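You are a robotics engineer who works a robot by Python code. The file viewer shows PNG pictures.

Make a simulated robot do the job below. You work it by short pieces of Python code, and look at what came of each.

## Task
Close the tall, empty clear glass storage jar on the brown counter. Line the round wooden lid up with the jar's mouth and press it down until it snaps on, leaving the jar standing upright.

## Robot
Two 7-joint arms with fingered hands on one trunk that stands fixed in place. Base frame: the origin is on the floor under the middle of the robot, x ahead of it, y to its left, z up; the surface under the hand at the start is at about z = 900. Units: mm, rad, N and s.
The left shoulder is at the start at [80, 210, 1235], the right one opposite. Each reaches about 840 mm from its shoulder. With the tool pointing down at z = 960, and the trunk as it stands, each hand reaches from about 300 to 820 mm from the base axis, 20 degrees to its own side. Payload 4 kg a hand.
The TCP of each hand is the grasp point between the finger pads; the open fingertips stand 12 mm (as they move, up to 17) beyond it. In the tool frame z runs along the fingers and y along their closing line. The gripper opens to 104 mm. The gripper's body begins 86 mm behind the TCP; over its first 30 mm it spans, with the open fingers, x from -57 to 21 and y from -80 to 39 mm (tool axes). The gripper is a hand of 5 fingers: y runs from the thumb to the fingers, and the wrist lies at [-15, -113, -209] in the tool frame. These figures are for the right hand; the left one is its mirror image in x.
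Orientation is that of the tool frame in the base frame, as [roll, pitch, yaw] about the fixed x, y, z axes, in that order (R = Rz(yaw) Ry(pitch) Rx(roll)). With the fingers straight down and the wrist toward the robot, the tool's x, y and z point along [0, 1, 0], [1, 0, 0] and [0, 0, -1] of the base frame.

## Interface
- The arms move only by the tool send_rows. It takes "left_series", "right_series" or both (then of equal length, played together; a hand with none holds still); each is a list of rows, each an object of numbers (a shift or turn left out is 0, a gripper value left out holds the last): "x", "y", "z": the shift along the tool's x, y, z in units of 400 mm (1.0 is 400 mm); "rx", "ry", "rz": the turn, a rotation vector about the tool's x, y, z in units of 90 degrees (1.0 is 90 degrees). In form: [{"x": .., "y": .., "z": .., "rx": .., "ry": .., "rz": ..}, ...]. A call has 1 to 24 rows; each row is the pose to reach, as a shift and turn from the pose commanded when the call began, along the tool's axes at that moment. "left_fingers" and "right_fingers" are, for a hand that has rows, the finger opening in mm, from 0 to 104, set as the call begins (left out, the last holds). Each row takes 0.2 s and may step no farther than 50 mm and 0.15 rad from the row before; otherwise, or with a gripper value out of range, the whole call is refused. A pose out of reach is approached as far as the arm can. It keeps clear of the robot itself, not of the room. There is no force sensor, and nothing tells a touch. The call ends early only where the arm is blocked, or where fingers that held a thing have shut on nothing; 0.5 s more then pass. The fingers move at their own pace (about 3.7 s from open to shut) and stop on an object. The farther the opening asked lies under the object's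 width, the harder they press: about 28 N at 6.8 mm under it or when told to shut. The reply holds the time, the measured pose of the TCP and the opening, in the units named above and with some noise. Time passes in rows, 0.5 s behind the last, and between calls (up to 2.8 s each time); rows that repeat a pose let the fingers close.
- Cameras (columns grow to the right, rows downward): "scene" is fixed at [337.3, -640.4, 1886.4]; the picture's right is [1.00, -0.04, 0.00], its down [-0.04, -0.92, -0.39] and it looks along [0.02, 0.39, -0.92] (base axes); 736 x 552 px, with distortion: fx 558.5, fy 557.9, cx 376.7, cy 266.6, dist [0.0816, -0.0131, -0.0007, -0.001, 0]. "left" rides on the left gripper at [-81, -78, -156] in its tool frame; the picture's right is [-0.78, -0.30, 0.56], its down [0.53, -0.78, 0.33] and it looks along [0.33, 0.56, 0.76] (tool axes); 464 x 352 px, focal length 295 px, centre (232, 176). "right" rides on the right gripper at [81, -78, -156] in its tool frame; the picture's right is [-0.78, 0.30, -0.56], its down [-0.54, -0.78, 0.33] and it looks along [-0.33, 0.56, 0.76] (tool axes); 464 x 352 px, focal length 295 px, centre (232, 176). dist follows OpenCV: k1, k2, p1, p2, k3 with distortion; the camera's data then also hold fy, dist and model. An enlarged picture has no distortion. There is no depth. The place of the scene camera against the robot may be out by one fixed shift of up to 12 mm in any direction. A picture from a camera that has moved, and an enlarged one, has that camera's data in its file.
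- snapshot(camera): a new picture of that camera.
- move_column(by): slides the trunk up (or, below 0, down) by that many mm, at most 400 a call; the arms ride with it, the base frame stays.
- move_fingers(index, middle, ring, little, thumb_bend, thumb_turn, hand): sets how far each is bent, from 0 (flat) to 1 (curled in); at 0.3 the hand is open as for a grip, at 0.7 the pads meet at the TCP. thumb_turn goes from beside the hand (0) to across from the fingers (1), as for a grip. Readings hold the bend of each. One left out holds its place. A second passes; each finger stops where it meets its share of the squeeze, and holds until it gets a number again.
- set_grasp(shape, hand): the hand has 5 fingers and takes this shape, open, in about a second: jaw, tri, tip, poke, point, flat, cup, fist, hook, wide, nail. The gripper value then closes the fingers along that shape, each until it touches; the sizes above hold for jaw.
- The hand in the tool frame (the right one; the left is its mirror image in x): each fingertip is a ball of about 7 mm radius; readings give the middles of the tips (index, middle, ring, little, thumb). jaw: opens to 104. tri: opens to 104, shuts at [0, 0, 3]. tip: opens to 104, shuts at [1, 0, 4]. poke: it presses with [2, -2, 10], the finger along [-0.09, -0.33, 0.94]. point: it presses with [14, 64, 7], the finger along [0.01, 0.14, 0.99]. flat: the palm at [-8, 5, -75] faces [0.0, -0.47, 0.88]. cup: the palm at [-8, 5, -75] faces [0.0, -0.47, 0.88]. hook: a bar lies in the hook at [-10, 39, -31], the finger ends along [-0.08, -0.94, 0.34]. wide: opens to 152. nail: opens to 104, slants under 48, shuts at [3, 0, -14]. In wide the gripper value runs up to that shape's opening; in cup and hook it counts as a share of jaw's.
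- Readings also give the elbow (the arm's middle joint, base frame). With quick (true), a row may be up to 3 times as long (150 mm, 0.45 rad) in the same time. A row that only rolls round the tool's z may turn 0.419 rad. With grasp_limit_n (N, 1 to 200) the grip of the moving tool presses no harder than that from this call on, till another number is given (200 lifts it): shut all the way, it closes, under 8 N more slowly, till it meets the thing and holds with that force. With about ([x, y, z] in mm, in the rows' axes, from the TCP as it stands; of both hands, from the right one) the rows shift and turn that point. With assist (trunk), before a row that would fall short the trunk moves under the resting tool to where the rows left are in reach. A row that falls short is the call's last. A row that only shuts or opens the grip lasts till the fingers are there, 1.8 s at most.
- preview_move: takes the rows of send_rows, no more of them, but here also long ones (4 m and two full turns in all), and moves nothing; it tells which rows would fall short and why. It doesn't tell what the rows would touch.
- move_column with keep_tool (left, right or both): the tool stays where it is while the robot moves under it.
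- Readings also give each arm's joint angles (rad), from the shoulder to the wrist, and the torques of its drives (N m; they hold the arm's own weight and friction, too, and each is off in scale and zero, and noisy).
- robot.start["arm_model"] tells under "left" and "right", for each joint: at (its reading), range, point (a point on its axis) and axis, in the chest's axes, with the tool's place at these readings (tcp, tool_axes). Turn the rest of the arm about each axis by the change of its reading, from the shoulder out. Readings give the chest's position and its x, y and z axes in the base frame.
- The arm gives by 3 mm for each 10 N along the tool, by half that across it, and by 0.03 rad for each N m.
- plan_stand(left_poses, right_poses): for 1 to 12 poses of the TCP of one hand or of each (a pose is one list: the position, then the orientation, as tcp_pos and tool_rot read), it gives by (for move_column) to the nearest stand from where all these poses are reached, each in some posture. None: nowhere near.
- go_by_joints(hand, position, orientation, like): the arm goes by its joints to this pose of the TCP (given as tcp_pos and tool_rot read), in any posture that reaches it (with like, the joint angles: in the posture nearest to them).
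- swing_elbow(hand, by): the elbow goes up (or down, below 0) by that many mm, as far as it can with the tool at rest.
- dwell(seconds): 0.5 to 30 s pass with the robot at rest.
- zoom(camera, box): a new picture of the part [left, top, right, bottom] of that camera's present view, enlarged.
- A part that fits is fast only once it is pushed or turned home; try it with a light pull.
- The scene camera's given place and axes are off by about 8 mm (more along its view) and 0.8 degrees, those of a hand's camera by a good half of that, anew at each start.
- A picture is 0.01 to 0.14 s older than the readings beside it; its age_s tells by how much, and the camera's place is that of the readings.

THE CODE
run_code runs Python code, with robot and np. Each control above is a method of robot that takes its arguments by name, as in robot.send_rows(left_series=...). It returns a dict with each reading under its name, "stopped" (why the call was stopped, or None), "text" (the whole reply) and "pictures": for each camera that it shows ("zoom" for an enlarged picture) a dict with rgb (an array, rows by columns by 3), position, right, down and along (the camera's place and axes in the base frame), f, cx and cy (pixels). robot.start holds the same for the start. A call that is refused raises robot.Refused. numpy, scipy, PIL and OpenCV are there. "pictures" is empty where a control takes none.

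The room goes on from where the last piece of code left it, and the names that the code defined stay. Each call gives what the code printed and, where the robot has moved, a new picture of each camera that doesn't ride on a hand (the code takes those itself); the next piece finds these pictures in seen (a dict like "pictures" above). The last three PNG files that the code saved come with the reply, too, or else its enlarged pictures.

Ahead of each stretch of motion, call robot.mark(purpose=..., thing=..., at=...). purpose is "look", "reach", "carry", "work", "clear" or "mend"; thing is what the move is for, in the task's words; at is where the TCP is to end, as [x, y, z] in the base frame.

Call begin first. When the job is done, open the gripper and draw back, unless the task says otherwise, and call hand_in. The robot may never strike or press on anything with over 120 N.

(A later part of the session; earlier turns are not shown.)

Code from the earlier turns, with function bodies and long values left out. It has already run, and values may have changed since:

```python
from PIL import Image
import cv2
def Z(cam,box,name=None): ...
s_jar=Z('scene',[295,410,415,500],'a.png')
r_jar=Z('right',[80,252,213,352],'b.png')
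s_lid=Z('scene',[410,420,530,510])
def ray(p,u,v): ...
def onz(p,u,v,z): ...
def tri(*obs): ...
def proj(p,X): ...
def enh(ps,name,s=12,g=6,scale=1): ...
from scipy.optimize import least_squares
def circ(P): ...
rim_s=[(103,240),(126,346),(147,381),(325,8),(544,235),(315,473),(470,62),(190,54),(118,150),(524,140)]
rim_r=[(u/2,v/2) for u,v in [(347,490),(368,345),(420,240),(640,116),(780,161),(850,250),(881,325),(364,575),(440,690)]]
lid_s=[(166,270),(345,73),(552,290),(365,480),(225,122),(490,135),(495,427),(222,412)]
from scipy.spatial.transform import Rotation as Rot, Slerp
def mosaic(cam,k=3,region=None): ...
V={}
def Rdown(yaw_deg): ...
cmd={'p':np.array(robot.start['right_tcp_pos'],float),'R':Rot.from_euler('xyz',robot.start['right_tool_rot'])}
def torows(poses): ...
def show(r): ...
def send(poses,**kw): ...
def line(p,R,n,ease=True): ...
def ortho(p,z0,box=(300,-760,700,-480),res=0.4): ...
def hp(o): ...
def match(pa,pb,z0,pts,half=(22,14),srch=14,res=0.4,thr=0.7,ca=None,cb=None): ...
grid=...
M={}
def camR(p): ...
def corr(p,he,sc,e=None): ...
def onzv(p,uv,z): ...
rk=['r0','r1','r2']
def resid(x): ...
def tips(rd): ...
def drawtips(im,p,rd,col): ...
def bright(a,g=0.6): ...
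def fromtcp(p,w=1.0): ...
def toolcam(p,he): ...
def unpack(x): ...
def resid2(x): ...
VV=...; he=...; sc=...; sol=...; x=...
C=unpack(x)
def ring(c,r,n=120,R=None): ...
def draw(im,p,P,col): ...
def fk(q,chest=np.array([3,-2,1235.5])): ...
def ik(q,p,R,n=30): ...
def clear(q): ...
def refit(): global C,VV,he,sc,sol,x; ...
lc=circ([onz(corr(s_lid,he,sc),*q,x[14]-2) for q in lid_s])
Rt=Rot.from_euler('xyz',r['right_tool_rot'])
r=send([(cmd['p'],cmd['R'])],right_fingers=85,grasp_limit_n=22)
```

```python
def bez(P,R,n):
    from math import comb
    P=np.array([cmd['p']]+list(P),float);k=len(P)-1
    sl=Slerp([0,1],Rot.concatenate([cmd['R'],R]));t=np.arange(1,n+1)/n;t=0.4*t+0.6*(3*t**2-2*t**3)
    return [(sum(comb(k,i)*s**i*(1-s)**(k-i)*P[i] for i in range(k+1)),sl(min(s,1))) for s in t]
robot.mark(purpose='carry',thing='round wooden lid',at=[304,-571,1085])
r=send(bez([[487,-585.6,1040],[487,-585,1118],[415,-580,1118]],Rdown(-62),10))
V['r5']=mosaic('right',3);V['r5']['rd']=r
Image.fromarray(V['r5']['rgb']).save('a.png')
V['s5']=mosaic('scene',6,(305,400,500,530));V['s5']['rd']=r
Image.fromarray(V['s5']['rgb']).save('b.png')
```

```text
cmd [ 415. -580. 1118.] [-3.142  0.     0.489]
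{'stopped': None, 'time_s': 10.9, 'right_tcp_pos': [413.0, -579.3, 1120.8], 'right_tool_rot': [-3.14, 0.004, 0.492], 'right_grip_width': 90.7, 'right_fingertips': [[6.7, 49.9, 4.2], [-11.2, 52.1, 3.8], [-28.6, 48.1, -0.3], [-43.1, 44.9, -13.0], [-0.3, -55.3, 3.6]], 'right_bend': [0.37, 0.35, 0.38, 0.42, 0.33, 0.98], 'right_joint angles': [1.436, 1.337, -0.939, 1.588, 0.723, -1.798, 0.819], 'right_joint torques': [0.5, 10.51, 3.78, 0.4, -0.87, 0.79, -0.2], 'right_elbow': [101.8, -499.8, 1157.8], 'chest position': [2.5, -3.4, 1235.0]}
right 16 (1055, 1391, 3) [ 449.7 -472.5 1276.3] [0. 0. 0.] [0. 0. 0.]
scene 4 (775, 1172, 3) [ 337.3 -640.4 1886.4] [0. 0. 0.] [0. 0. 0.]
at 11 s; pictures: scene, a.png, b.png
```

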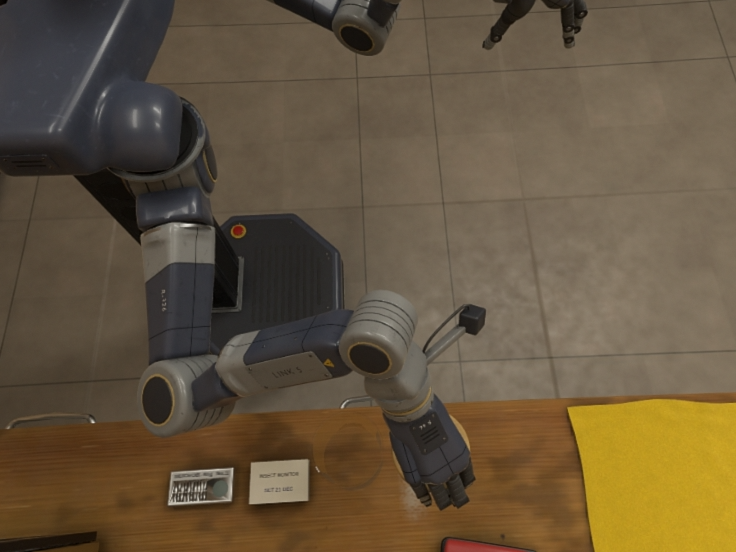

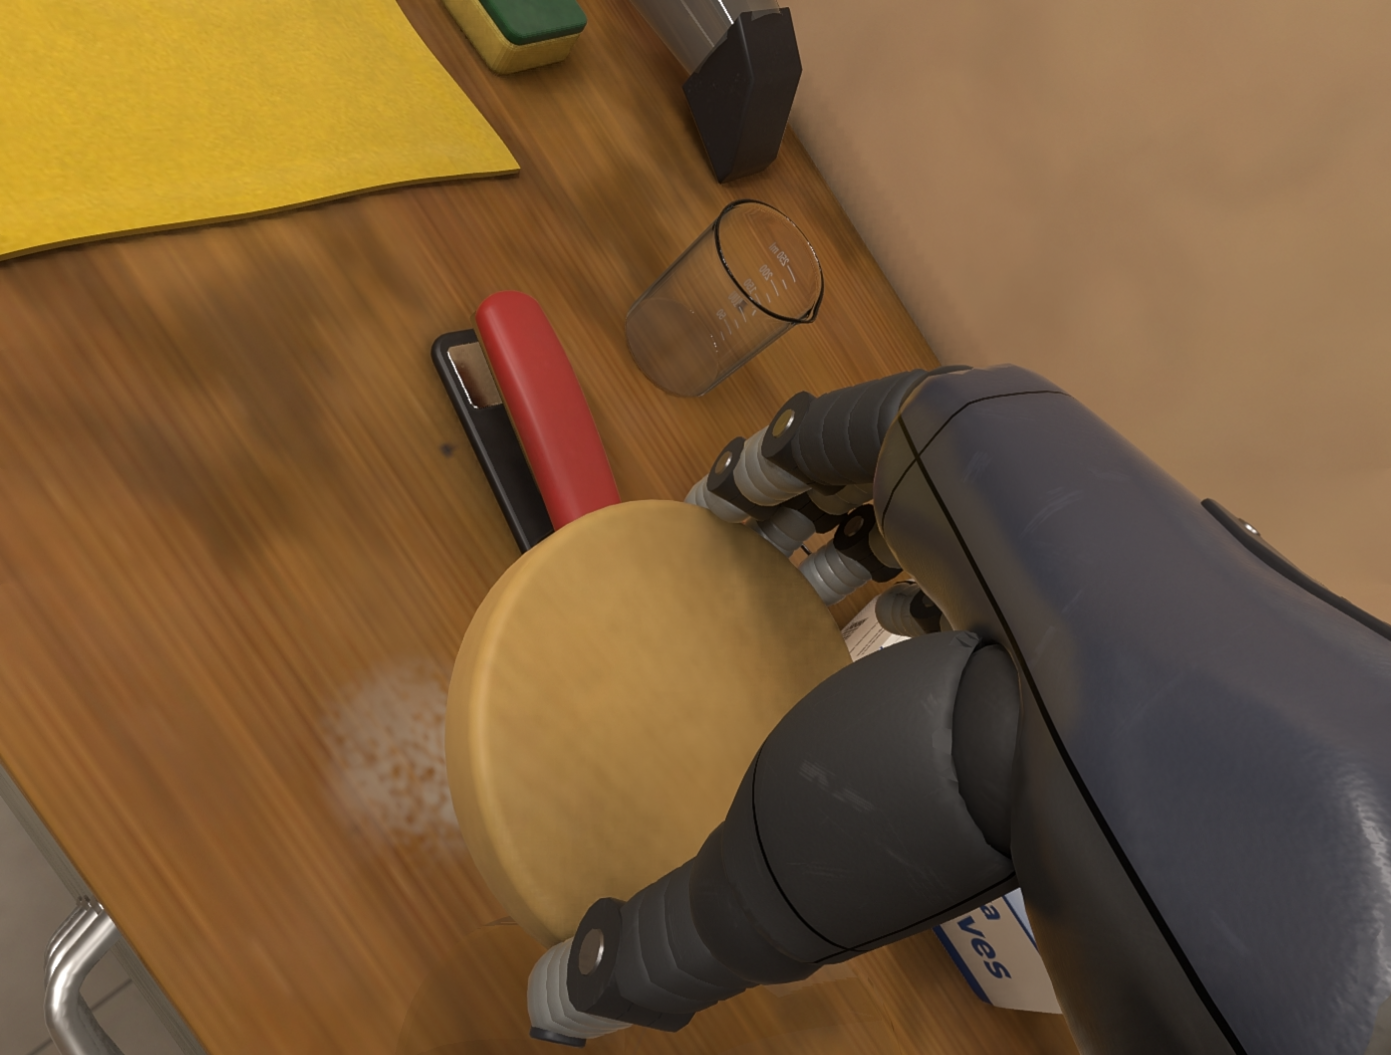

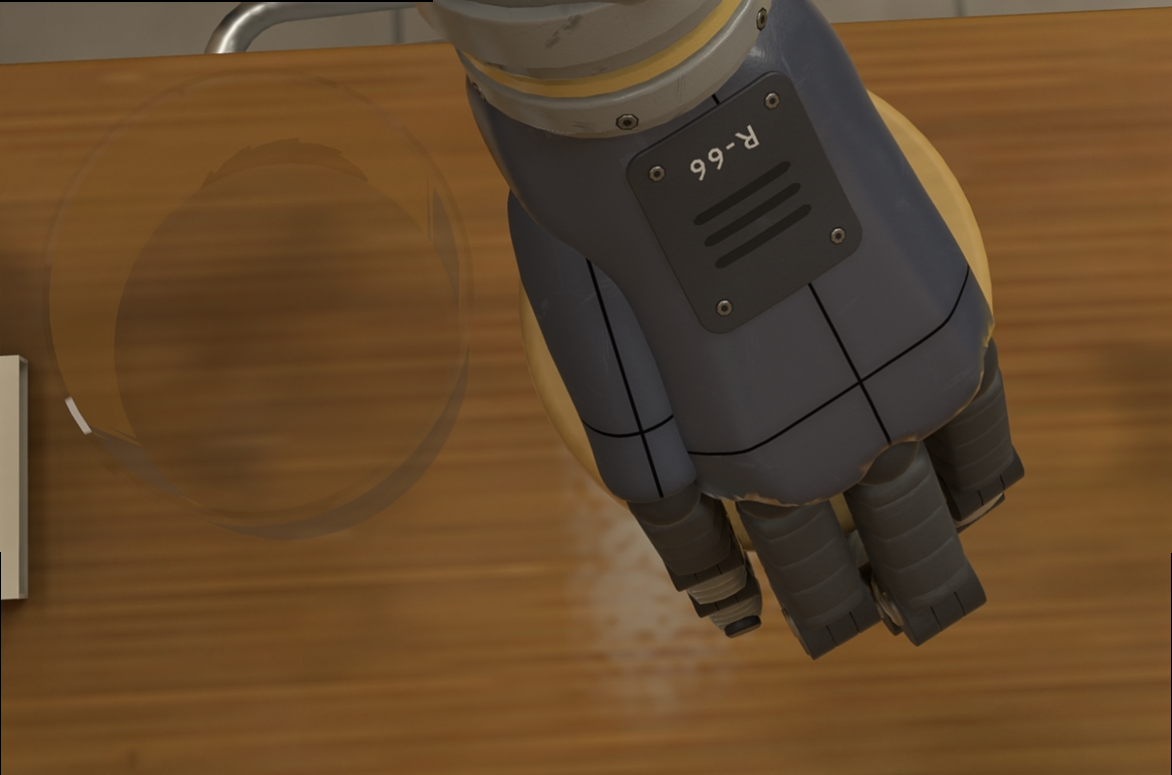

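```python
from scipy.ndimage import map_coordinates, gaussian_filter1d
rk.append('r5')
for a in('r1','r2','s0','r0'):
    M[a,'r5','c']=match(V[a],V['r5'],x[13],grid,ca=C[a],cb=corr(fromtcp(V['r5']),he,sc),srch=8);print(len(M[a,'r5','c']))
refit()
def polar(p,c,r0,r1,dr=0.05,n=720):
    th=np.arange(n)*2*np.pi/n;rr=np.arange(r0,r1,dr);T,Rr=np.meshgrid(th,rr)
    uv=proj(p,np.c_[c[0]+(Rr*np.cos(T)).ravel(),c[1]+(Rr*np.sin(T)).ravel(),np.full(T.size,c[2])])
    return cv2.remap(p['rgb'].astype(np.float32),uv[:,0].reshape(T.shape).astype(np.float32),uv[:,1].reshape(T.shape).astype(np.float32),cv2.INTER_CUBIC),th,rr
lid5=[(872,92),(920,134),(962,191),(986,255),(993,310),(523,283),(521,320),(530,372),(556,431),(590,475),(622,503),(748,551)]
for zz in(1120,1124,1128):print(zz,circ([onz(C['s5'],*q,zz) for q in lid5]))
for zz in range(1058,1074,3):
    print(zz,circ([onz(corr(s_jar,he,sc),*q,zz) for q in rim_s]),circ([onz({**C['r0'],'f':r_jar['f']*(1+he[6]/1000),'cx':r_jar['cx'],'cy':r_jar['cy']},*q,zz) for q in rim_r]))
lc=circ([onz(corr(s_lid,he,sc),*q,x[14]-2) for q in lid_s]);print(lc)
L0=np.array([lc[0],lc[1],x[14]])
def lid_in_tool(p):
    # pose of the lid's top in the tool frame, from its grain, against view r3
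    cb={**C['r3'],'rgb':p['rgb']}
    pts=[(L0[0]+i,L0[1]+j) for i in range(-30,36,5) for j in range(-35,36,5) if np.hypot(abs(i)+8,abs(j)+8)<43]
    ms=match(V['r3'],p,L0[2],pts,half=(8,8),srch=7,res=0.25,thr=0.7,ca=C['r3'],cb=cb)
    P=onzv(C['r3'],[m[0] for m in ms],L0[2])-L0;uv=np.array([m[1] for m in ms]);q=toolcam(p,he)
    R0=(camR(C['r3'])*(camR(q).inv())).inv()
    f=lambda y:(proj(q,(Rot.from_rotvec(y[3:])*R0).apply(P)+y[:3])-uv).ravel()
    s=least_squares(f,[-5,-2,-5,0,0,0],loss='cauchy',f_scale=0.3)
    n=(Rot.from_rotvec(s.x[3:])*R0).apply([0,0,1]);print(len(ms),np.median(np.abs(s.fun)),'centre',s.x[:3],'normal',n)
    return s.x[:3],n
lid_in_tool(V['r3']);lid_in_tool(V['r4']);lt,ln=lid_in_tool(V['r5'])
Rt=Rot.from_euler('xyz',r['right_tool_rot']);print(r['right_tcp_pos']+Rt.apply(lt),Rt.apply(ln))
```

```text
47
29
42
45
[ -0.596   3.746  -1.973  -7.632   3.201  -1.6     0.915   3.729   0.601 -13.149  -2.064  -6.902  -0.24  901.356 926.654]
[[ 0.23  -0.274 -0.052 -0.336 -0.658  1.092]
 [-0.253  0.37   0.201 -0.529  0.362 -1.4  ]
 [ 0.14   0.311 -0.306  0.37  -0.371  0.19 ]
 [-0.155 -0.339  0.005  1.032  0.545 -0.307]
 [ 0.033 -0.068  0.166 -0.158 -0.291  0.081]]
95.4357361403338
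1120 [ 407.7 -579.8   50.1    0.2]
1124 [ 407.4 -580.1   49.9    0.2]
1128 [ 407.  -580.4   49.6    0.2]
1058 [ 298.6 -568.1   50.     0.3] [ 299.  -571.4   50.8    0.2]
1061 [ 298.8 -568.4   49.8    0.3] [ 298.6 -570.1   50.4    0.2]
1064 [ 298.9 -568.6   49.7    0.3] [ 298.2 -568.9   50.     0.2]
1067 [ 299.1 -568.9   49.5    0.3] [ 297.8 -567.6   49.6    0.2]
1070 [ 299.3 -569.2   49.3    0.3] [ 297.4 -566.4   49.1    0.2]
1073 [ 299.4 -569.4   49.1    0.3] [ 297.  -565.1   48.7    0.2]
[ 482.9 -588.3   49.8    0.2]
93 0.0038082340577716423 centre [-5.04   0.858 -5.434] normal [ 0.002 -0.002 -1.   ]
59 0.40201298464876345 centre [-5.182 -3.527 -4.995] normal [ 0.03  -0.003 -1.   ]
52 0.44547021070007986 centre [-5.064 -3.6   -4.831] normal [-0.023 -0.011 -1.   ]
[ 406.857 -578.516 1125.656] [-0.021 -0.001  1.   ]
at 11 s; pictures: none, as the robot has not moved
```

```python
robot.mark(purpose='carry',thing='round wooden lid',at=[305,-568,1076])
r=send(bez([[350,-573,1120],[305,-568.2,1120],[305,-568.2,1094]],Rdown(-62),7))
V['r6']=mosaic('right',3);V['r6']['rd']=r
Image.fromarray(V['r6']['rgb']).save('a.png')
V['s6']=mosaic('scene',6,(290,400,420,530));V['s6']['rd']=r
Image.fromarray(V['s6']['rgb']).save('b.png')
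```

```text
cmd [ 305.  -568.2 1094. ] [-3.142  0.     0.489]
{'stopped': None, 'time_s': 12.7, 'right_tcp_pos': [301.7, -567.6, 1095.1], 'right_tool_rot': [-3.14, 0.004, 0.494], 'right_grip_width': 90.7, 'right_fingertips': [[6.7, 49.9, 4.2], [-11.2, 52.1, 3.8], [-28.6, 48.1, -0.3], [-43.1, 44.9, -13.0], [-0.3, -55.3, 3.6]], 'right_bend': [0.37, 0.35, 0.38, 0.42, 0.33, 0.98], 'right_joint angles': [1.778, 1.166, -0.929, 1.916, 0.775, -1.845, 0.717], 'right_joint torques': [0.96, 8.41, 3.12, 1.22, -0.93, 0.92, -0.11], 'right_elbow': [9.9, -468.9, 1107.5], 'chest position': [3.0, -3.9, 1235.9]}
right 16 (1055, 1391, 3) [ 338.4 -462.3 1249.7] [0. 0. 0.] [0. 0. 0.]
scene 4 (776, 782, 3) [ 337.3 -640.4 1886.4] [0. 0. 0.] [0. 0. 0.]
at 13 s; pictures: scene, a.png, b.png
```

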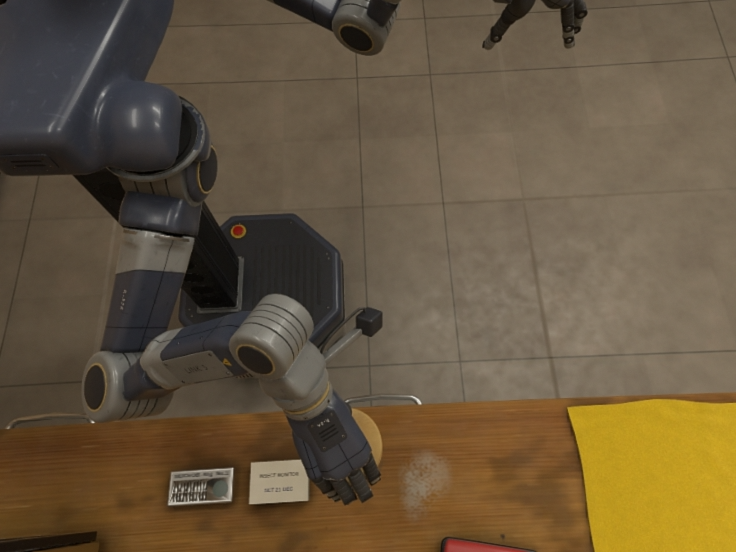

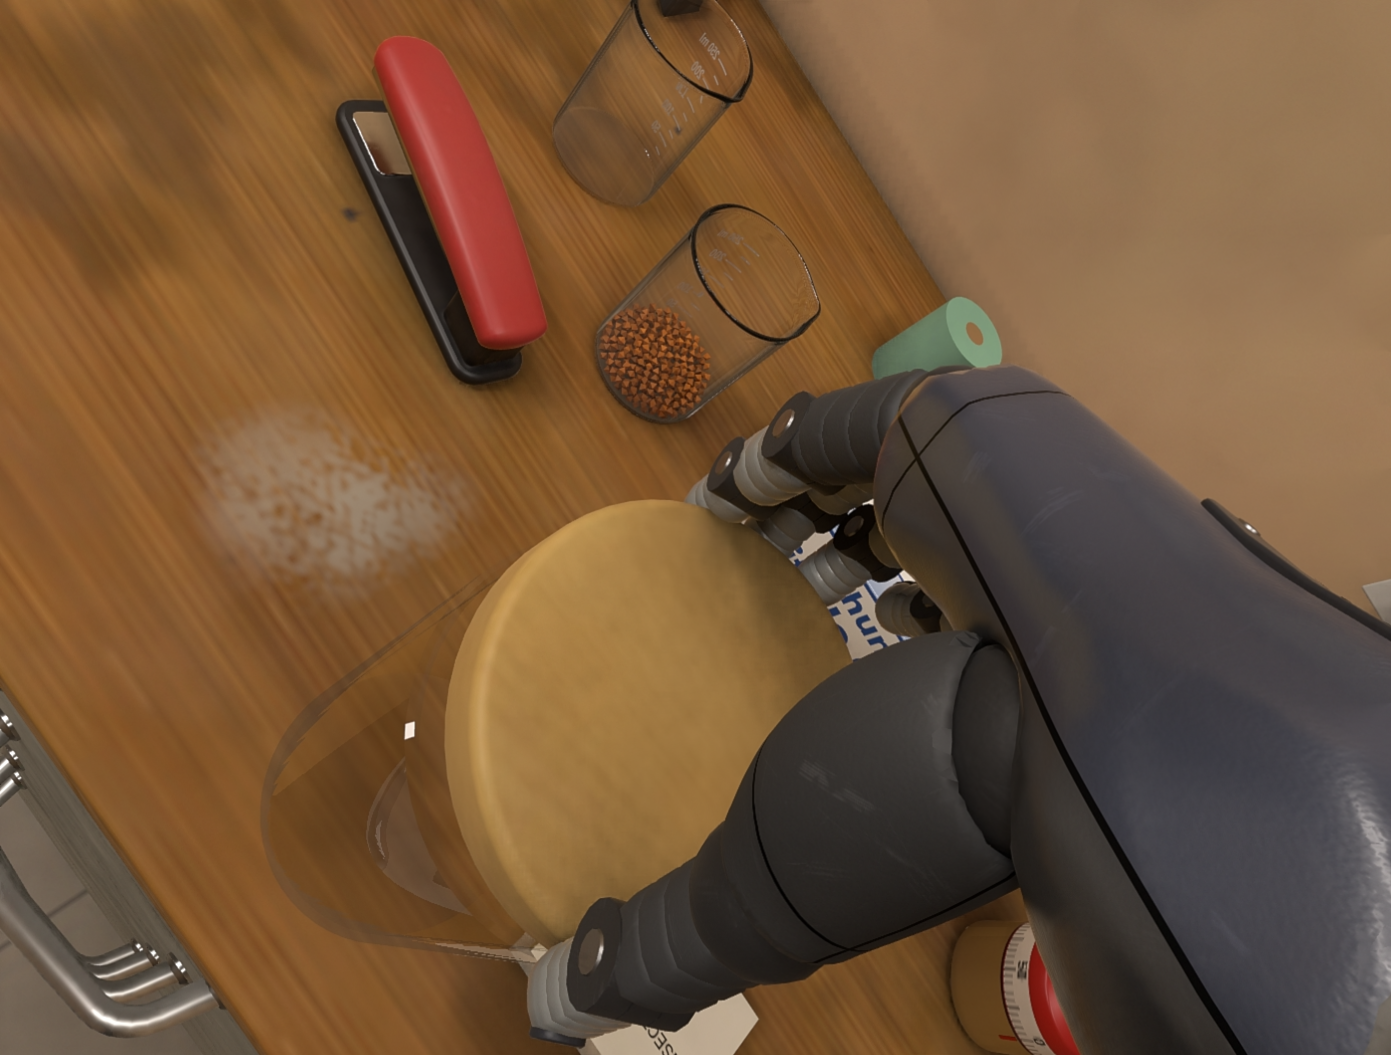

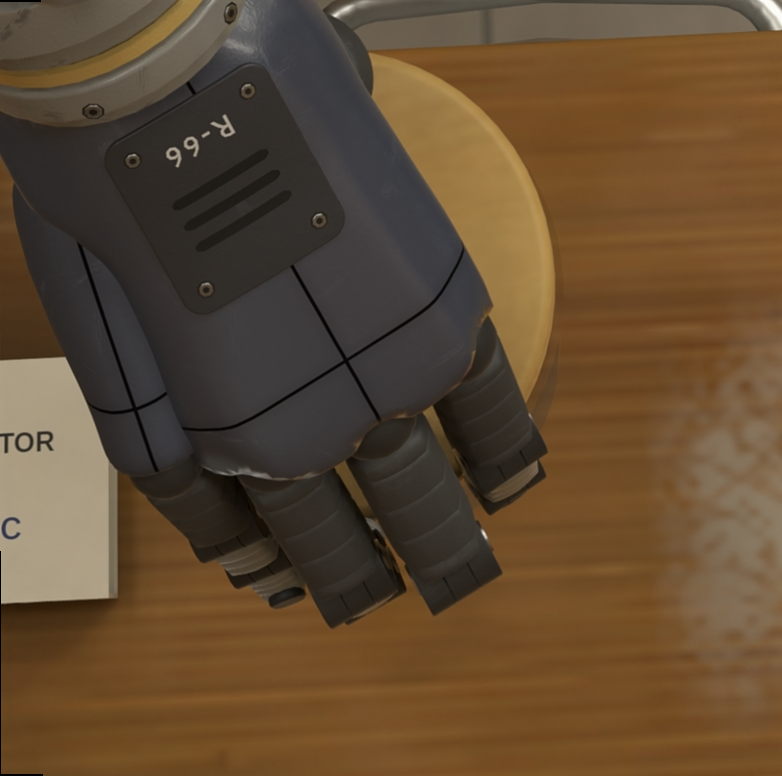

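```python
rk.append('r6')
for a in('r1','r5','s0','r0'):
    M[a,'r6','c']=match(V[a],V['r6'],x[13],grid,ca=C[a],cb=corr(fromtcp(V['r6']),he,sc),srch=8);print(len(M[a,'r6','c']))
refit()
def edgepts(p,c,angs,r0=47,r1=53,ch=None):
    P,th,rr=polar(p,c,r0,r1);g=P[...,0]+P[...,1]
    g=gaussian_filter1d(gaussian_filter1d(g,1.5,axis=1,mode='wrap'),3,axis=0,order=1);out=[]
    for a in angs:
        i=int(round(a*2))%720;j=np.argmin(g[:,i]);out.append([c[0]+rr[j]*np.cos(th[i]),c[1]+rr[j]*np.sin(th[i]),c[2]])
    return np.array(out)
def fixr(P,rad):
    s=least_squares(lambda c:np.linalg.norm(np.array(P)[:,:2]-c,axis=1)-rad,np.array([298.,-568]),loss='soft_l1',f_scale=0.2);return s.x,np.std(s.fun)
Rt=Rot.from_euler('xyz',r['right_tool_rot']);Lw=r['right_tcp_pos']+Rt.apply(lt);print('lid by arm',Lw)
q=toolcam(V['r6'],he);Rw=camR(C['r6'])*camR(q).inv();Lc=C['r6']['position']+Rw.apply(lt-q['position']);print('lid by hand cam',Lc)
P=edgepts(C['s6'],[296,-568,Lc[2]-2],range(-25,72,3));P=np.r_[P,[onz(C['s6'],366,515,Lc[2]-2)]]
print('lid by scene',circ(P),fixr(P,49.8))
for zz in(1062,1064,1066):print(zz,circ([onz(corr(s_jar,he,sc),*q,zz) for q in rim_s]),circ([onz({**C['r0'],'f':r_jar['f']*(1+he[6]/1000),'cx':r_jar['cx'],'cy':r_jar['cy']},*q,zz) for q in rim_r]))
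pz=mosaic('right',5,(80,170,200,335));pz={**C['r6'],'rgb':pz['rgb'],'f':pz['f']*(1+he[6]/1000),'cx':pz['cx'],'cy':pz['cy']}
e=enh([pz],'a.png',s=8,g=9);e2=e.copy()
J=circ([onz(corr(s_jar,he,sc),*q,1064) for q in rim_s])
draw(e2,pz,ring([J[0],J[1],1064],J[2]),(255,0,0));draw(e2,pz,ring([J[0],J[1],910],J[2]),(255,0,0));draw(e2,pz,ring(Lc-[0,0,14],49.8),(0,255,0));draw(e2,pz,ring(Lc-[0,0,2],49.8),(0,255,0))
Image.fromarray(np.hstack([e,e2])).save('a.png')
```

```text
53
31
46
48
[ -0.239   5.109  -1.236 -11.029   4.747   3.362   0.595   3.663   0.191 -13.958  -1.44   -4.477   5.284 900.633 925.906]
[[ 0.249 -0.255 -0.028 -0.289 -0.893  1.23 ]
 [-0.257  0.475  0.232 -0.738  0.622 -1.304]
 [ 0.069  0.257 -0.295  0.251 -0.081  0.209]
 [-0.114 -0.294  0.007  1.031  0.602 -0.169]
 [-0.012  0.118  0.213  0.292 -0.143  0.175]
 [ 0.06  -0.301 -0.114 -0.128 -0.764 -0.67 ]]
173.1820899269589
lid by arm [ 295.555 -566.829 1099.956]
lid by hand cam [ 296.073 -567.564 1099.411]
lid by scene [ 297.4 -569.4   49.3    0.2] (array([ 296.932, -569.606]), np.float64(0.22473118463933636))
1062 [ 299.3 -568.2   49.7    0.3] [ 298.8 -569.1   50.1    0.2]
1064 [ 299.4 -568.4   49.6    0.3] [ 298.5 -568.2   49.9    0.2]
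1066 [ 299.5 -568.5   49.5    0.3] [ 298.3 -567.4   49.6    0.2]
right 6 (825, 604, 3) [ 338.4 -462.3 1249.7] [0. 0. 0.] [0. 0. 0.]
at 13 s; pictures: a.png
```

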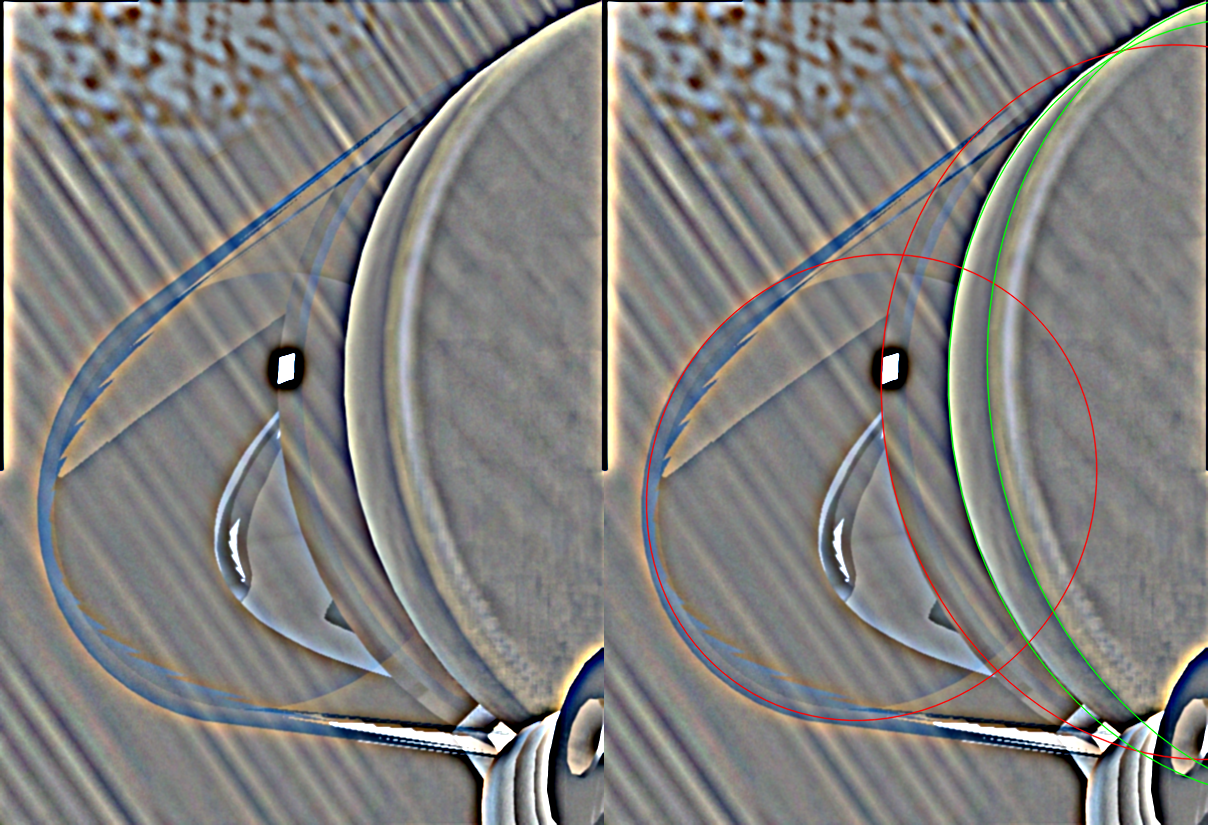

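```python
lc=circ([onz(corr(s_lid,he,sc),*q,x[14]-2) for q in lid_s]);L0=np.array([lc[0],lc[1],x[14]]);print(lc)
def silh(p,c,angs,dz):
    P,th,rr=polar(p,c-[0,0,dz],47.5,52.5);g=gaussian_filter1d(gaussian_filter1d(P,2,axis=1,mode='wrap'),3,axis=0,order=1);g=np.linalg.norm(g,axis=2);out=[]
    for a in angs:
        i=int(round(a*2))%720;j=np.argmax(g[:,i]);out.append([c[0]+rr[j]*np.cos(th[i]),c[1]+rr[j]*np.sin(th[i]),c[2]-dz])
    return proj(p,np.array(out))
def fitlid(p,c,a0,free):
    far=silh(p,c,np.arange(a0-170,a0-75,3),2);near=silh(p,c,np.arange(a0-50,a0+35,3),14)
    def f(y):
        y=np.r_[y,np.zeros(5-len(y))];n=np.array([y[3],y[4],1]);n/=np.linalg.norm(n);o=[]
        for uv,dz in((far,2),(near,14)):
            cc=c+y[:3]-n*dz;d=onzv(p,uv,0)-p['position'];X=p['position']+d*(((cc-p['position'])@n)/(d@n))[:,None]
            o.append(np.linalg.norm(X-cc,axis=1)-49.8)
        return np.concatenate(o)
    s=least_squares(f,np.zeros(free),loss='cauchy',f_scale=0.15);print(c+np.r_[s.x,0][:3],s.x,np.median(np.abs(s.fun)))
for fr in(2,3,5):
    fitlid(C['r3'],L0,64,fr);fitlid(C['r6'],Lc,70,fr)
lt,ln=lid_in_tool(V['r6']);print(C['r6']['position']+Rw.apply(lt-toolcam(V['r6'],he)['position']),Rw.apply(ln))
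print(circ(edgepts(corr(s_lid,he,sc),L0-[0,0,2],range(0,360,5))))
P,th,rr=polar(corr(s_jar,he,sc),[299.4,-568.4,1064],44,54,dr=0.04,n=1080)
P=gaussian_filter1d(P,3,axis=1,mode='wrap');Image.fromarray(np.clip(128+14*(P-P.mean(0)),0,255).astype(np.uint8)).save('a.png')
```

```text
[ 483.3 -589.    49.8    0.2]
[ 483.26  -588.791  925.906] [-0.04   0.209] 0.08788908094086167
[ 296.575 -567.883 1099.411] [ 0.502 -0.32 ] 0.1133656120672839
[ 483.131 -588.061  927.381] [-0.169  0.939  1.475] 0.08521004455285208
[ 296.489 -567.38  1100.485] [0.417 0.184 1.075] 0.06012271838263672
[ 483.222 -588.614  926.253] [-0.078  0.386  0.346  0.009  0.012] 0.02415879532737364
[ 296.347 -568.074 1098.547] [ 0.274 -0.51  -0.864 -0.016  0.022] 0.027722453371040956
55 0.39587228668955277 centre [-4.619 -3.197 -4.841] normal [-0.025  0.003 -1.   ]
[ 296.655 -567.708 1099.419] [-0.017 -0.014  1.   ]
[ 482.5 -589.4   50.3    0.3]
at 13 s; pictures: a.png
```

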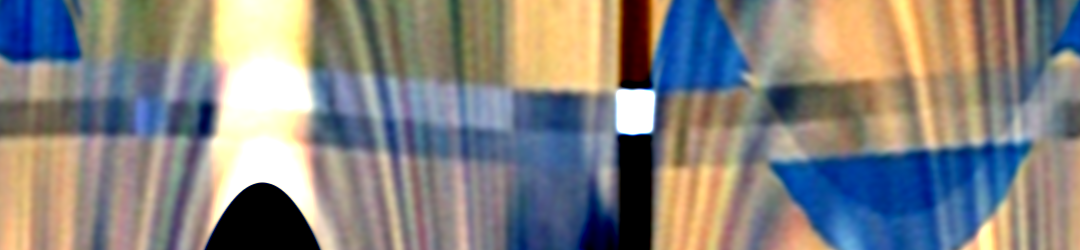

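```python
def measure(tag):
    V['r'+tag]=mosaic('right',3);V['r'+tag]['rd']=r
    V['s'+tag]=mosaic('scene',6,(290,400,420,530));V['s'+tag]['rd']=r
    Rt=Rot.from_euler('xyz',r['right_tool_rot']);Lw=r['right_tcp_pos']+Rt.apply(lt);print('lid by arm',Lw)
    cs=corr(V['s'+tag],he,sc);P=edgepts(cs,[Lw[0]+0.5,Lw[1]-1.5,Lw[2]-2.5],range(-25,72,3));print('lid by scene',circ(P),fixr(P,49.8))
    Image.fromarray(V['r'+tag]['rgb'][440:1055,230:960]).resize((1095,922),Image.BICUBIC).save('a.png');Image.fromarray(V['s'+tag]['rgb']).save('b.png')
    pz=mosaic('right',5,(80,170,200,335));enh([pz],'c.png',s=8,g=9);return pz
R62=Rdown(-62)
r=send([([306.6,-568.1,1091],R62),([307,-568,1086],R62)])
pz7=measure('7')
```

```text
cmd [ 307. -568. 1086.] [3.142 0.    0.489]
{'stopped': None, 'time_s': 13.3, 'right_tcp_pos': [305.6, -567.2, 1087.5], 'right_tool_rot': [-3.138, 0.003, 0.492], 'right_grip_width': 90.7, 'right_fingertips': [[6.7, 49.9, 4.2], [-11.2, 52.1, 3.8], [-28.6, 48.1, -0.3], [-43.1, 44.9, -13.0], [-0.3, -55.3, 3.6]], 'right_bend': [0.37, 0.35, 0.38, 0.42, 0.33, 0.98], 'right_joint angles': [1.777, 1.148, -0.944, 1.916, 0.756, -1.833, 0.721], 'right_joint torques': [0.93, 8.23, 3.22, 0.98, -0.91, 0.96, -0.16], 'right_elbow': [7.1, -468.8, 1101.9], 'chest position': [3.2, -3.9, 1235.9]}
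right 16 (1055, 1391, 3) [ 341.3 -462.3 1242.1] [0. 0. 0.] [0. 0. 0.]
scene 4 (776, 782, 3) [ 337.3 -640.4 1886.4] [0. 0. 0.] [0. 0. 0.]
lid by arm [ 300.04  -566.572 1092.366]
lid by scene [ 298.6 -569.5   50.7    0.1] (array([ 299.55 , -569.118]), np.float64(0.11828267169386021))
right 6 (825, 604, 3) [ 341.3 -462.3 1242.1] [0. 0. 0.] [0. 0. 0.]
at 13 s; pictures: scene, a.png, b.png, c.png
```

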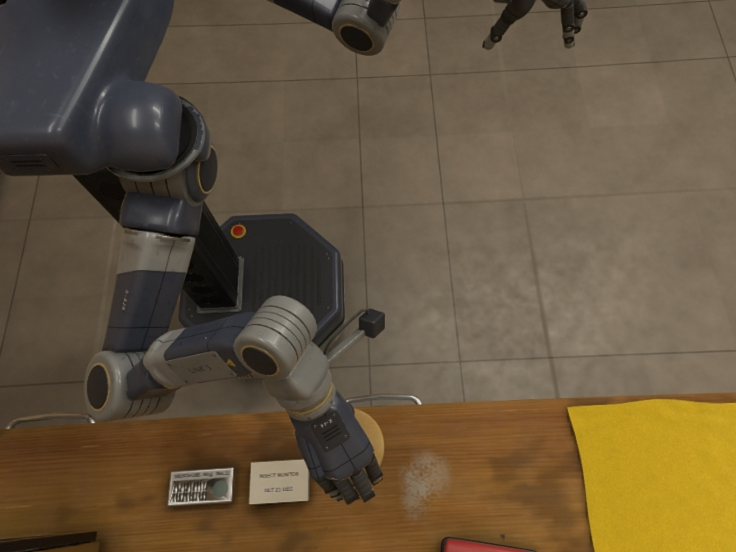

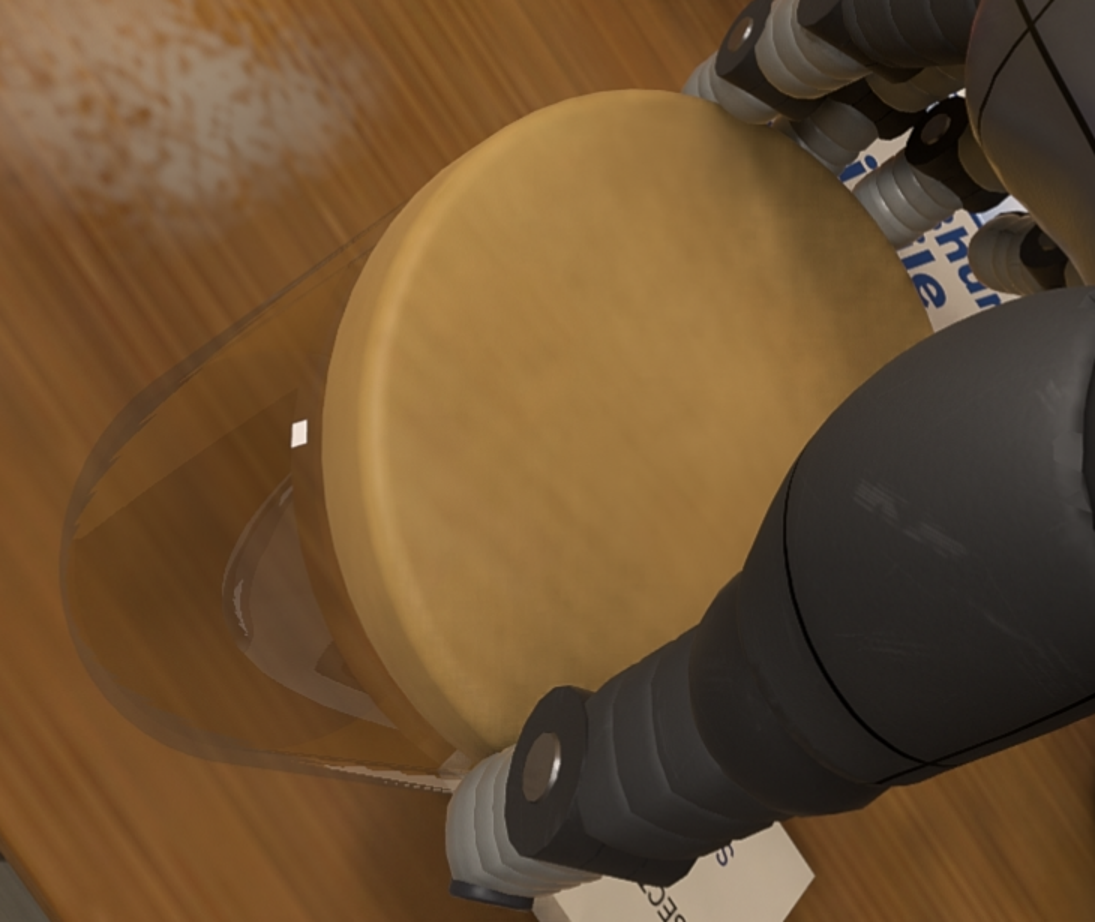

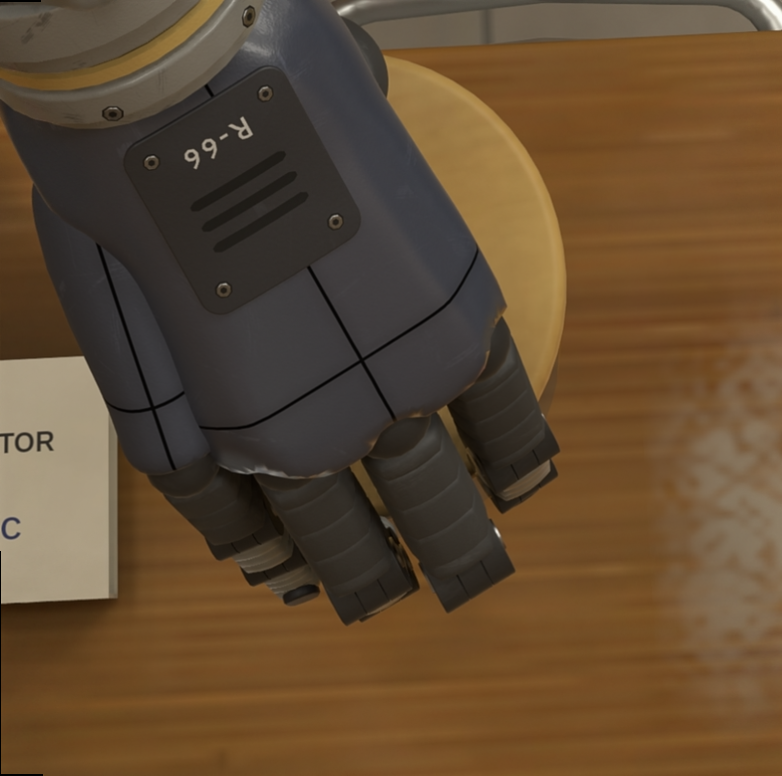

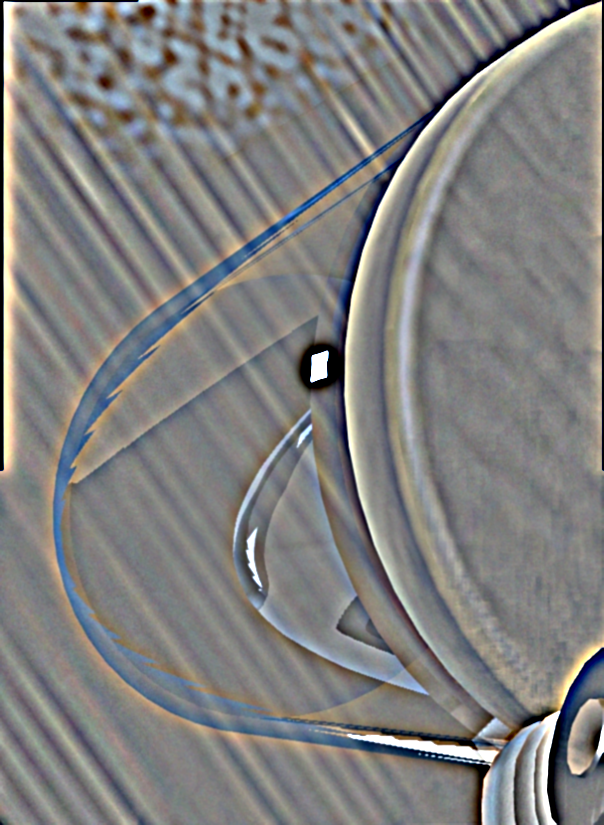

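```python
def jac(q):
    q=np.array(q,float);a,Ra,_=fk(q);J=np.zeros((6,7))
    for i in range(7):
        d=q.copy();d[i]+=1e-4;b,Rb,_=fk(d);J[:,i]=np.r_[(b-a)/1000,(Rb*Ra.inv()).as_rotvec()]/1e-4
    return J
tq0=np.array(r['right_joint torques'])
def force(r):
    w=1/np.array([.5,.5,.3,.3,.12,.12,.05]);J=jac(r['right_joint angles'])[:3].T
    d=np.array(r['right_joint torques'])-tq0;F=np.linalg.lstsq(J*w[:,None],d*w,rcond=None)[0];print('force by hand',F,'dtq',d,'res',d-J@F)
robot.mark(purpose='work',thing='round wooden lid',at=[305,-568,1074])
r=send([([306.6,-568.1,zz],R62) for zz in(1083,1080,1077,1074,1072)]);force(r)
pz8=measure('8');_=lid_in_tool(V['r8'])
```

```text
cmd [ 306.6 -568.1 1072. ] [3.142 0.    0.489]
{'stopped': None, 'time_s': 14.6, 'right_tcp_pos': [304.2, -565.8, 1077.2], 'right_tool_rot': [-3.14, 0.002, 0.492], 'right_grip_width': 90.2, 'right_fingertips': [[6.7, 49.9, 4.2], [-11.2, 52.1, 3.8], [-27.4, 48.9, 1.2], [-43.1, 44.9, -13.0], [-0.3, -55.3, 3.6]], 'right_bend': [0.37, 0.35, 0.38, 0.42, 0.33, 0.98], 'right_joint angles': [1.789, 1.115, -0.969, 1.923, 0.724, -1.808, 0.712], 'right_joint torques': [1.15, 6.25, 1.39, 0.12, -0.51, 0.45, -0.22], 'right_elbow': [8.5, -466.6, 1093.8], 'chest position': [2.2, -1.5, 1236.1]}
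force by hand [ 0.331 -0.368 -6.736] dtq [ 0.22 -1.98 -1.83 -0.86  0.4  -0.51 -0.06] res [ 0.256 -0.003 -0.088  0.088  0.003  0.028 -0.01 ]
right 16 (1055, 1391, 3) [ 341.1 -461.5 1231.5] [0. 0. 0.] [0. 0. 0.]
scene 4 (776, 782, 3) [ 337.3 -640.4 1886.4] [0. 0. 0.] [0. 0. 0.]
lid by arm [ 298.631 -565.166 1082.055]
lid by scene [ 298.4 -569.7   50.5    0.1] (array([ 299.096, -569.376]), np.float64(0.09419096286825328))
right 6 (825, 604, 3) [ 341.1 -461.5 1231.5] [0. 0. 0.] [0. 0. 0.]
52 0.3146838396751832 centre [-4.827 -3.219 -5.377] normal [-0.001  0.006 -1.   ]
at 15 s; pictures: scene, a.png, b.png, c.png
```

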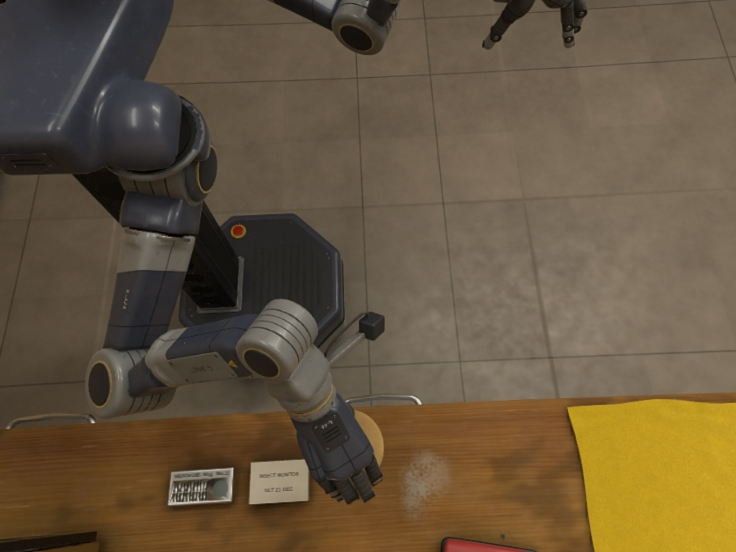

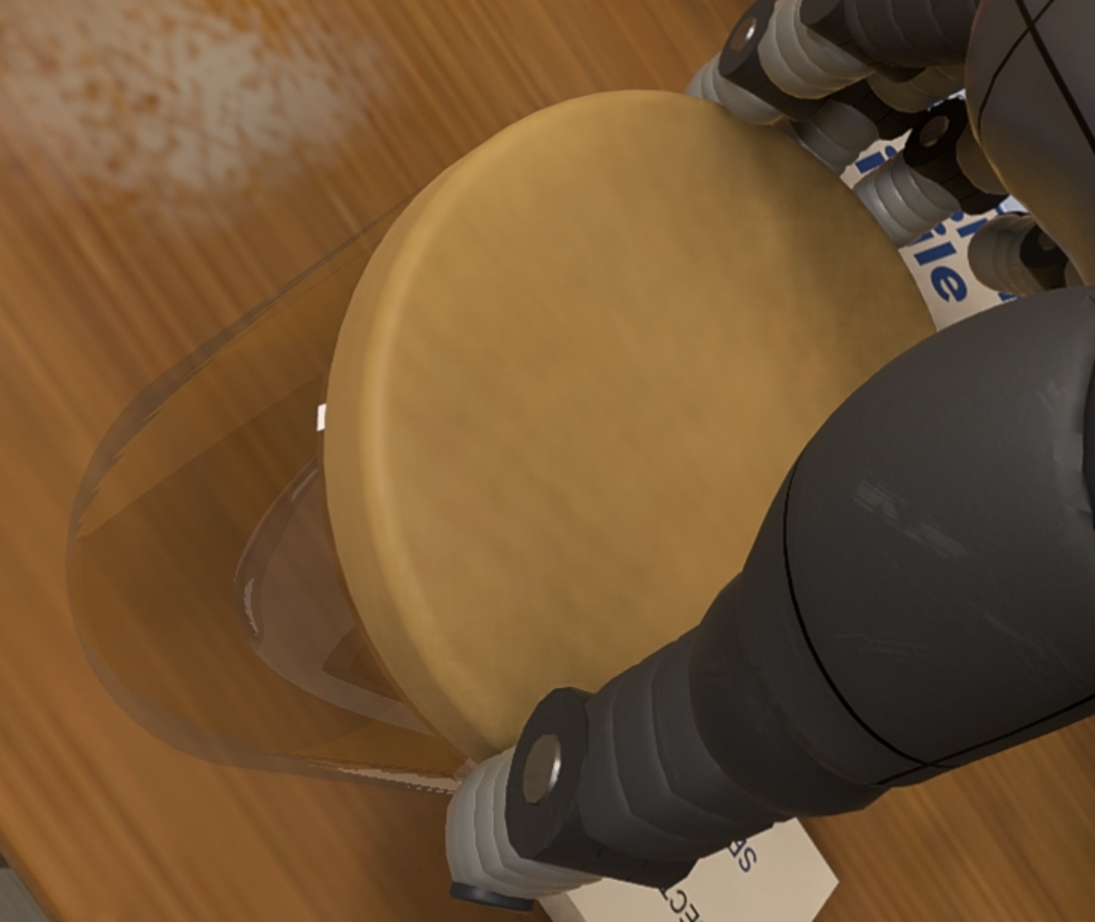

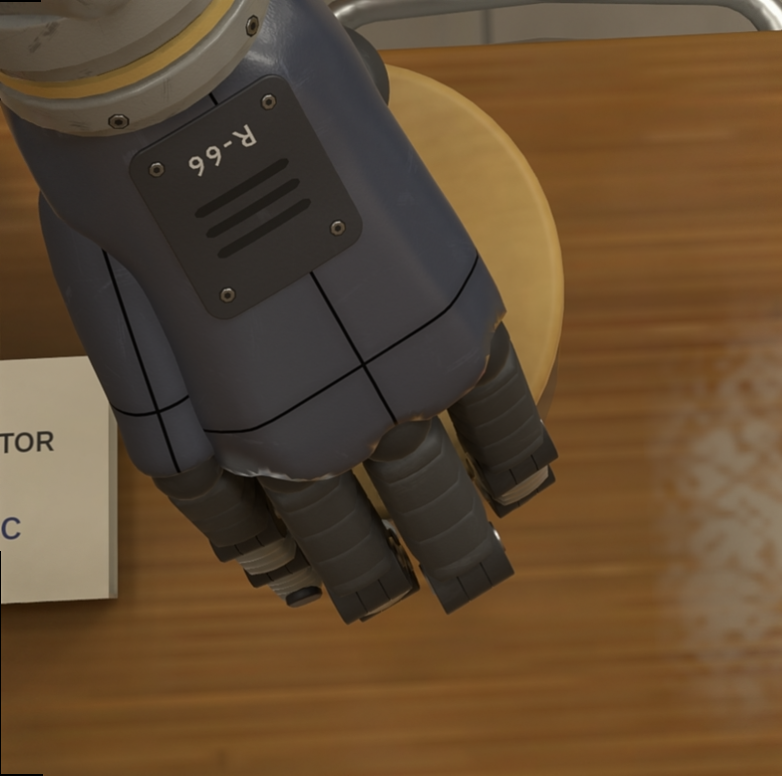

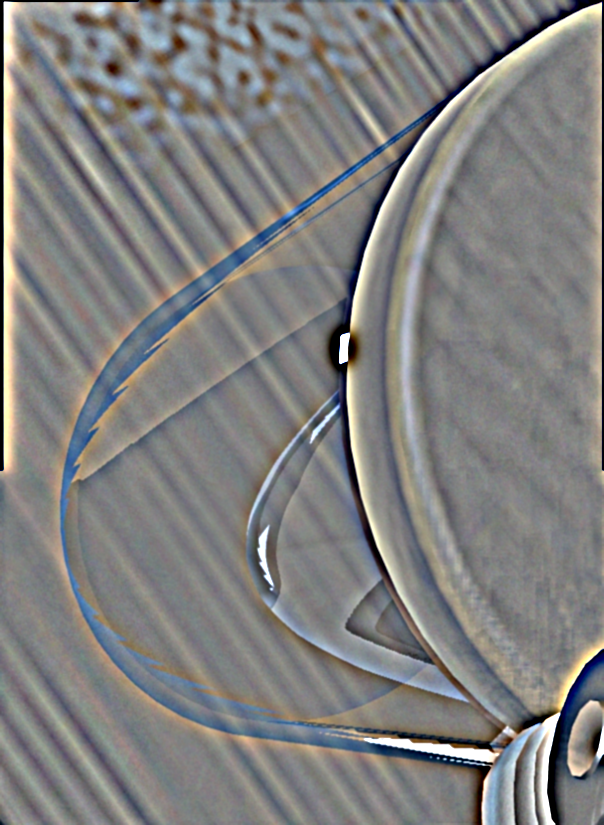

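```python
r=send([([306.6,-568.3,zz],R62) for zz in(1070.5,1068,1065,1062)],right_fingers=78,grasp_limit_n=35);force(r)
pz9=measure('9');_=lid_in_tool(V['r9'])
```

```text
cmd [ 306.6 -568.3 1062. ] [3.142 0.    0.489]
{'stopped': None, 'time_s': 15.7, 'right_tcp_pos': [305.5, -567.5, 1076.1], 'right_tool_rot': [3.141, 0.002, 0.492], 'right_grip_width': 95.6, 'right_fingertips': [[6.7, 49.9, 4.2], [-11.9, 52.1, 4.6], [-28.3, 49.1, 0.0], [-43.1, 44.9, -13.0], [-0.3, -55.3, 3.6]], 'right_bend': [0.37, 0.36, 0.38, 0.42, 0.33, 0.98], 'right_joint angles': [1.789, 1.105, -0.974, 1.916, 0.716, -1.798, 0.707], 'right_joint torques': [0.67, 3.09, -1.36, -1.66, 0.47, -1.07, -0.38], 'right_elbow': [7.1, -462.3, 1093.7], 'chest position': [1.0, 2.2, 1236.2]}
force by hand [ -1.327   1.318 -17.633] dtq [-0.26 -5.14 -4.58 -2.64  1.38 -2.03 -0.22] res [-0.441  0.339  0.234 -0.376  0.071 -0.019 -0.021]
right 16 (1055, 1391, 3) [ 339.8 -461.  1230.6] [0. 0. 0.] [0. 0. 0.]
scene 4 (776, 782, 3) [ 337.3 -640.4 1886.4] [0. 0. 0.] [0. 0. 0.]
lid by arm [ 299.926 -566.856 1080.948]
lid by scene [ 298.3 -569.3   50.5    0. ] (array([ 298.997, -569.033]), np.float64(0.08908303181753217))
right 6 (825, 604, 3) [ 339.8 -461.  1230.6] [0. 0. 0.] [0. 0. 0.]
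53 0.4120640708299561 centre [-5.23  -2.683 -5.477] normal [-0.012 -0.006 -1.   ]
at 16 s; pictures: scene, a.png, b.png, c.png
```

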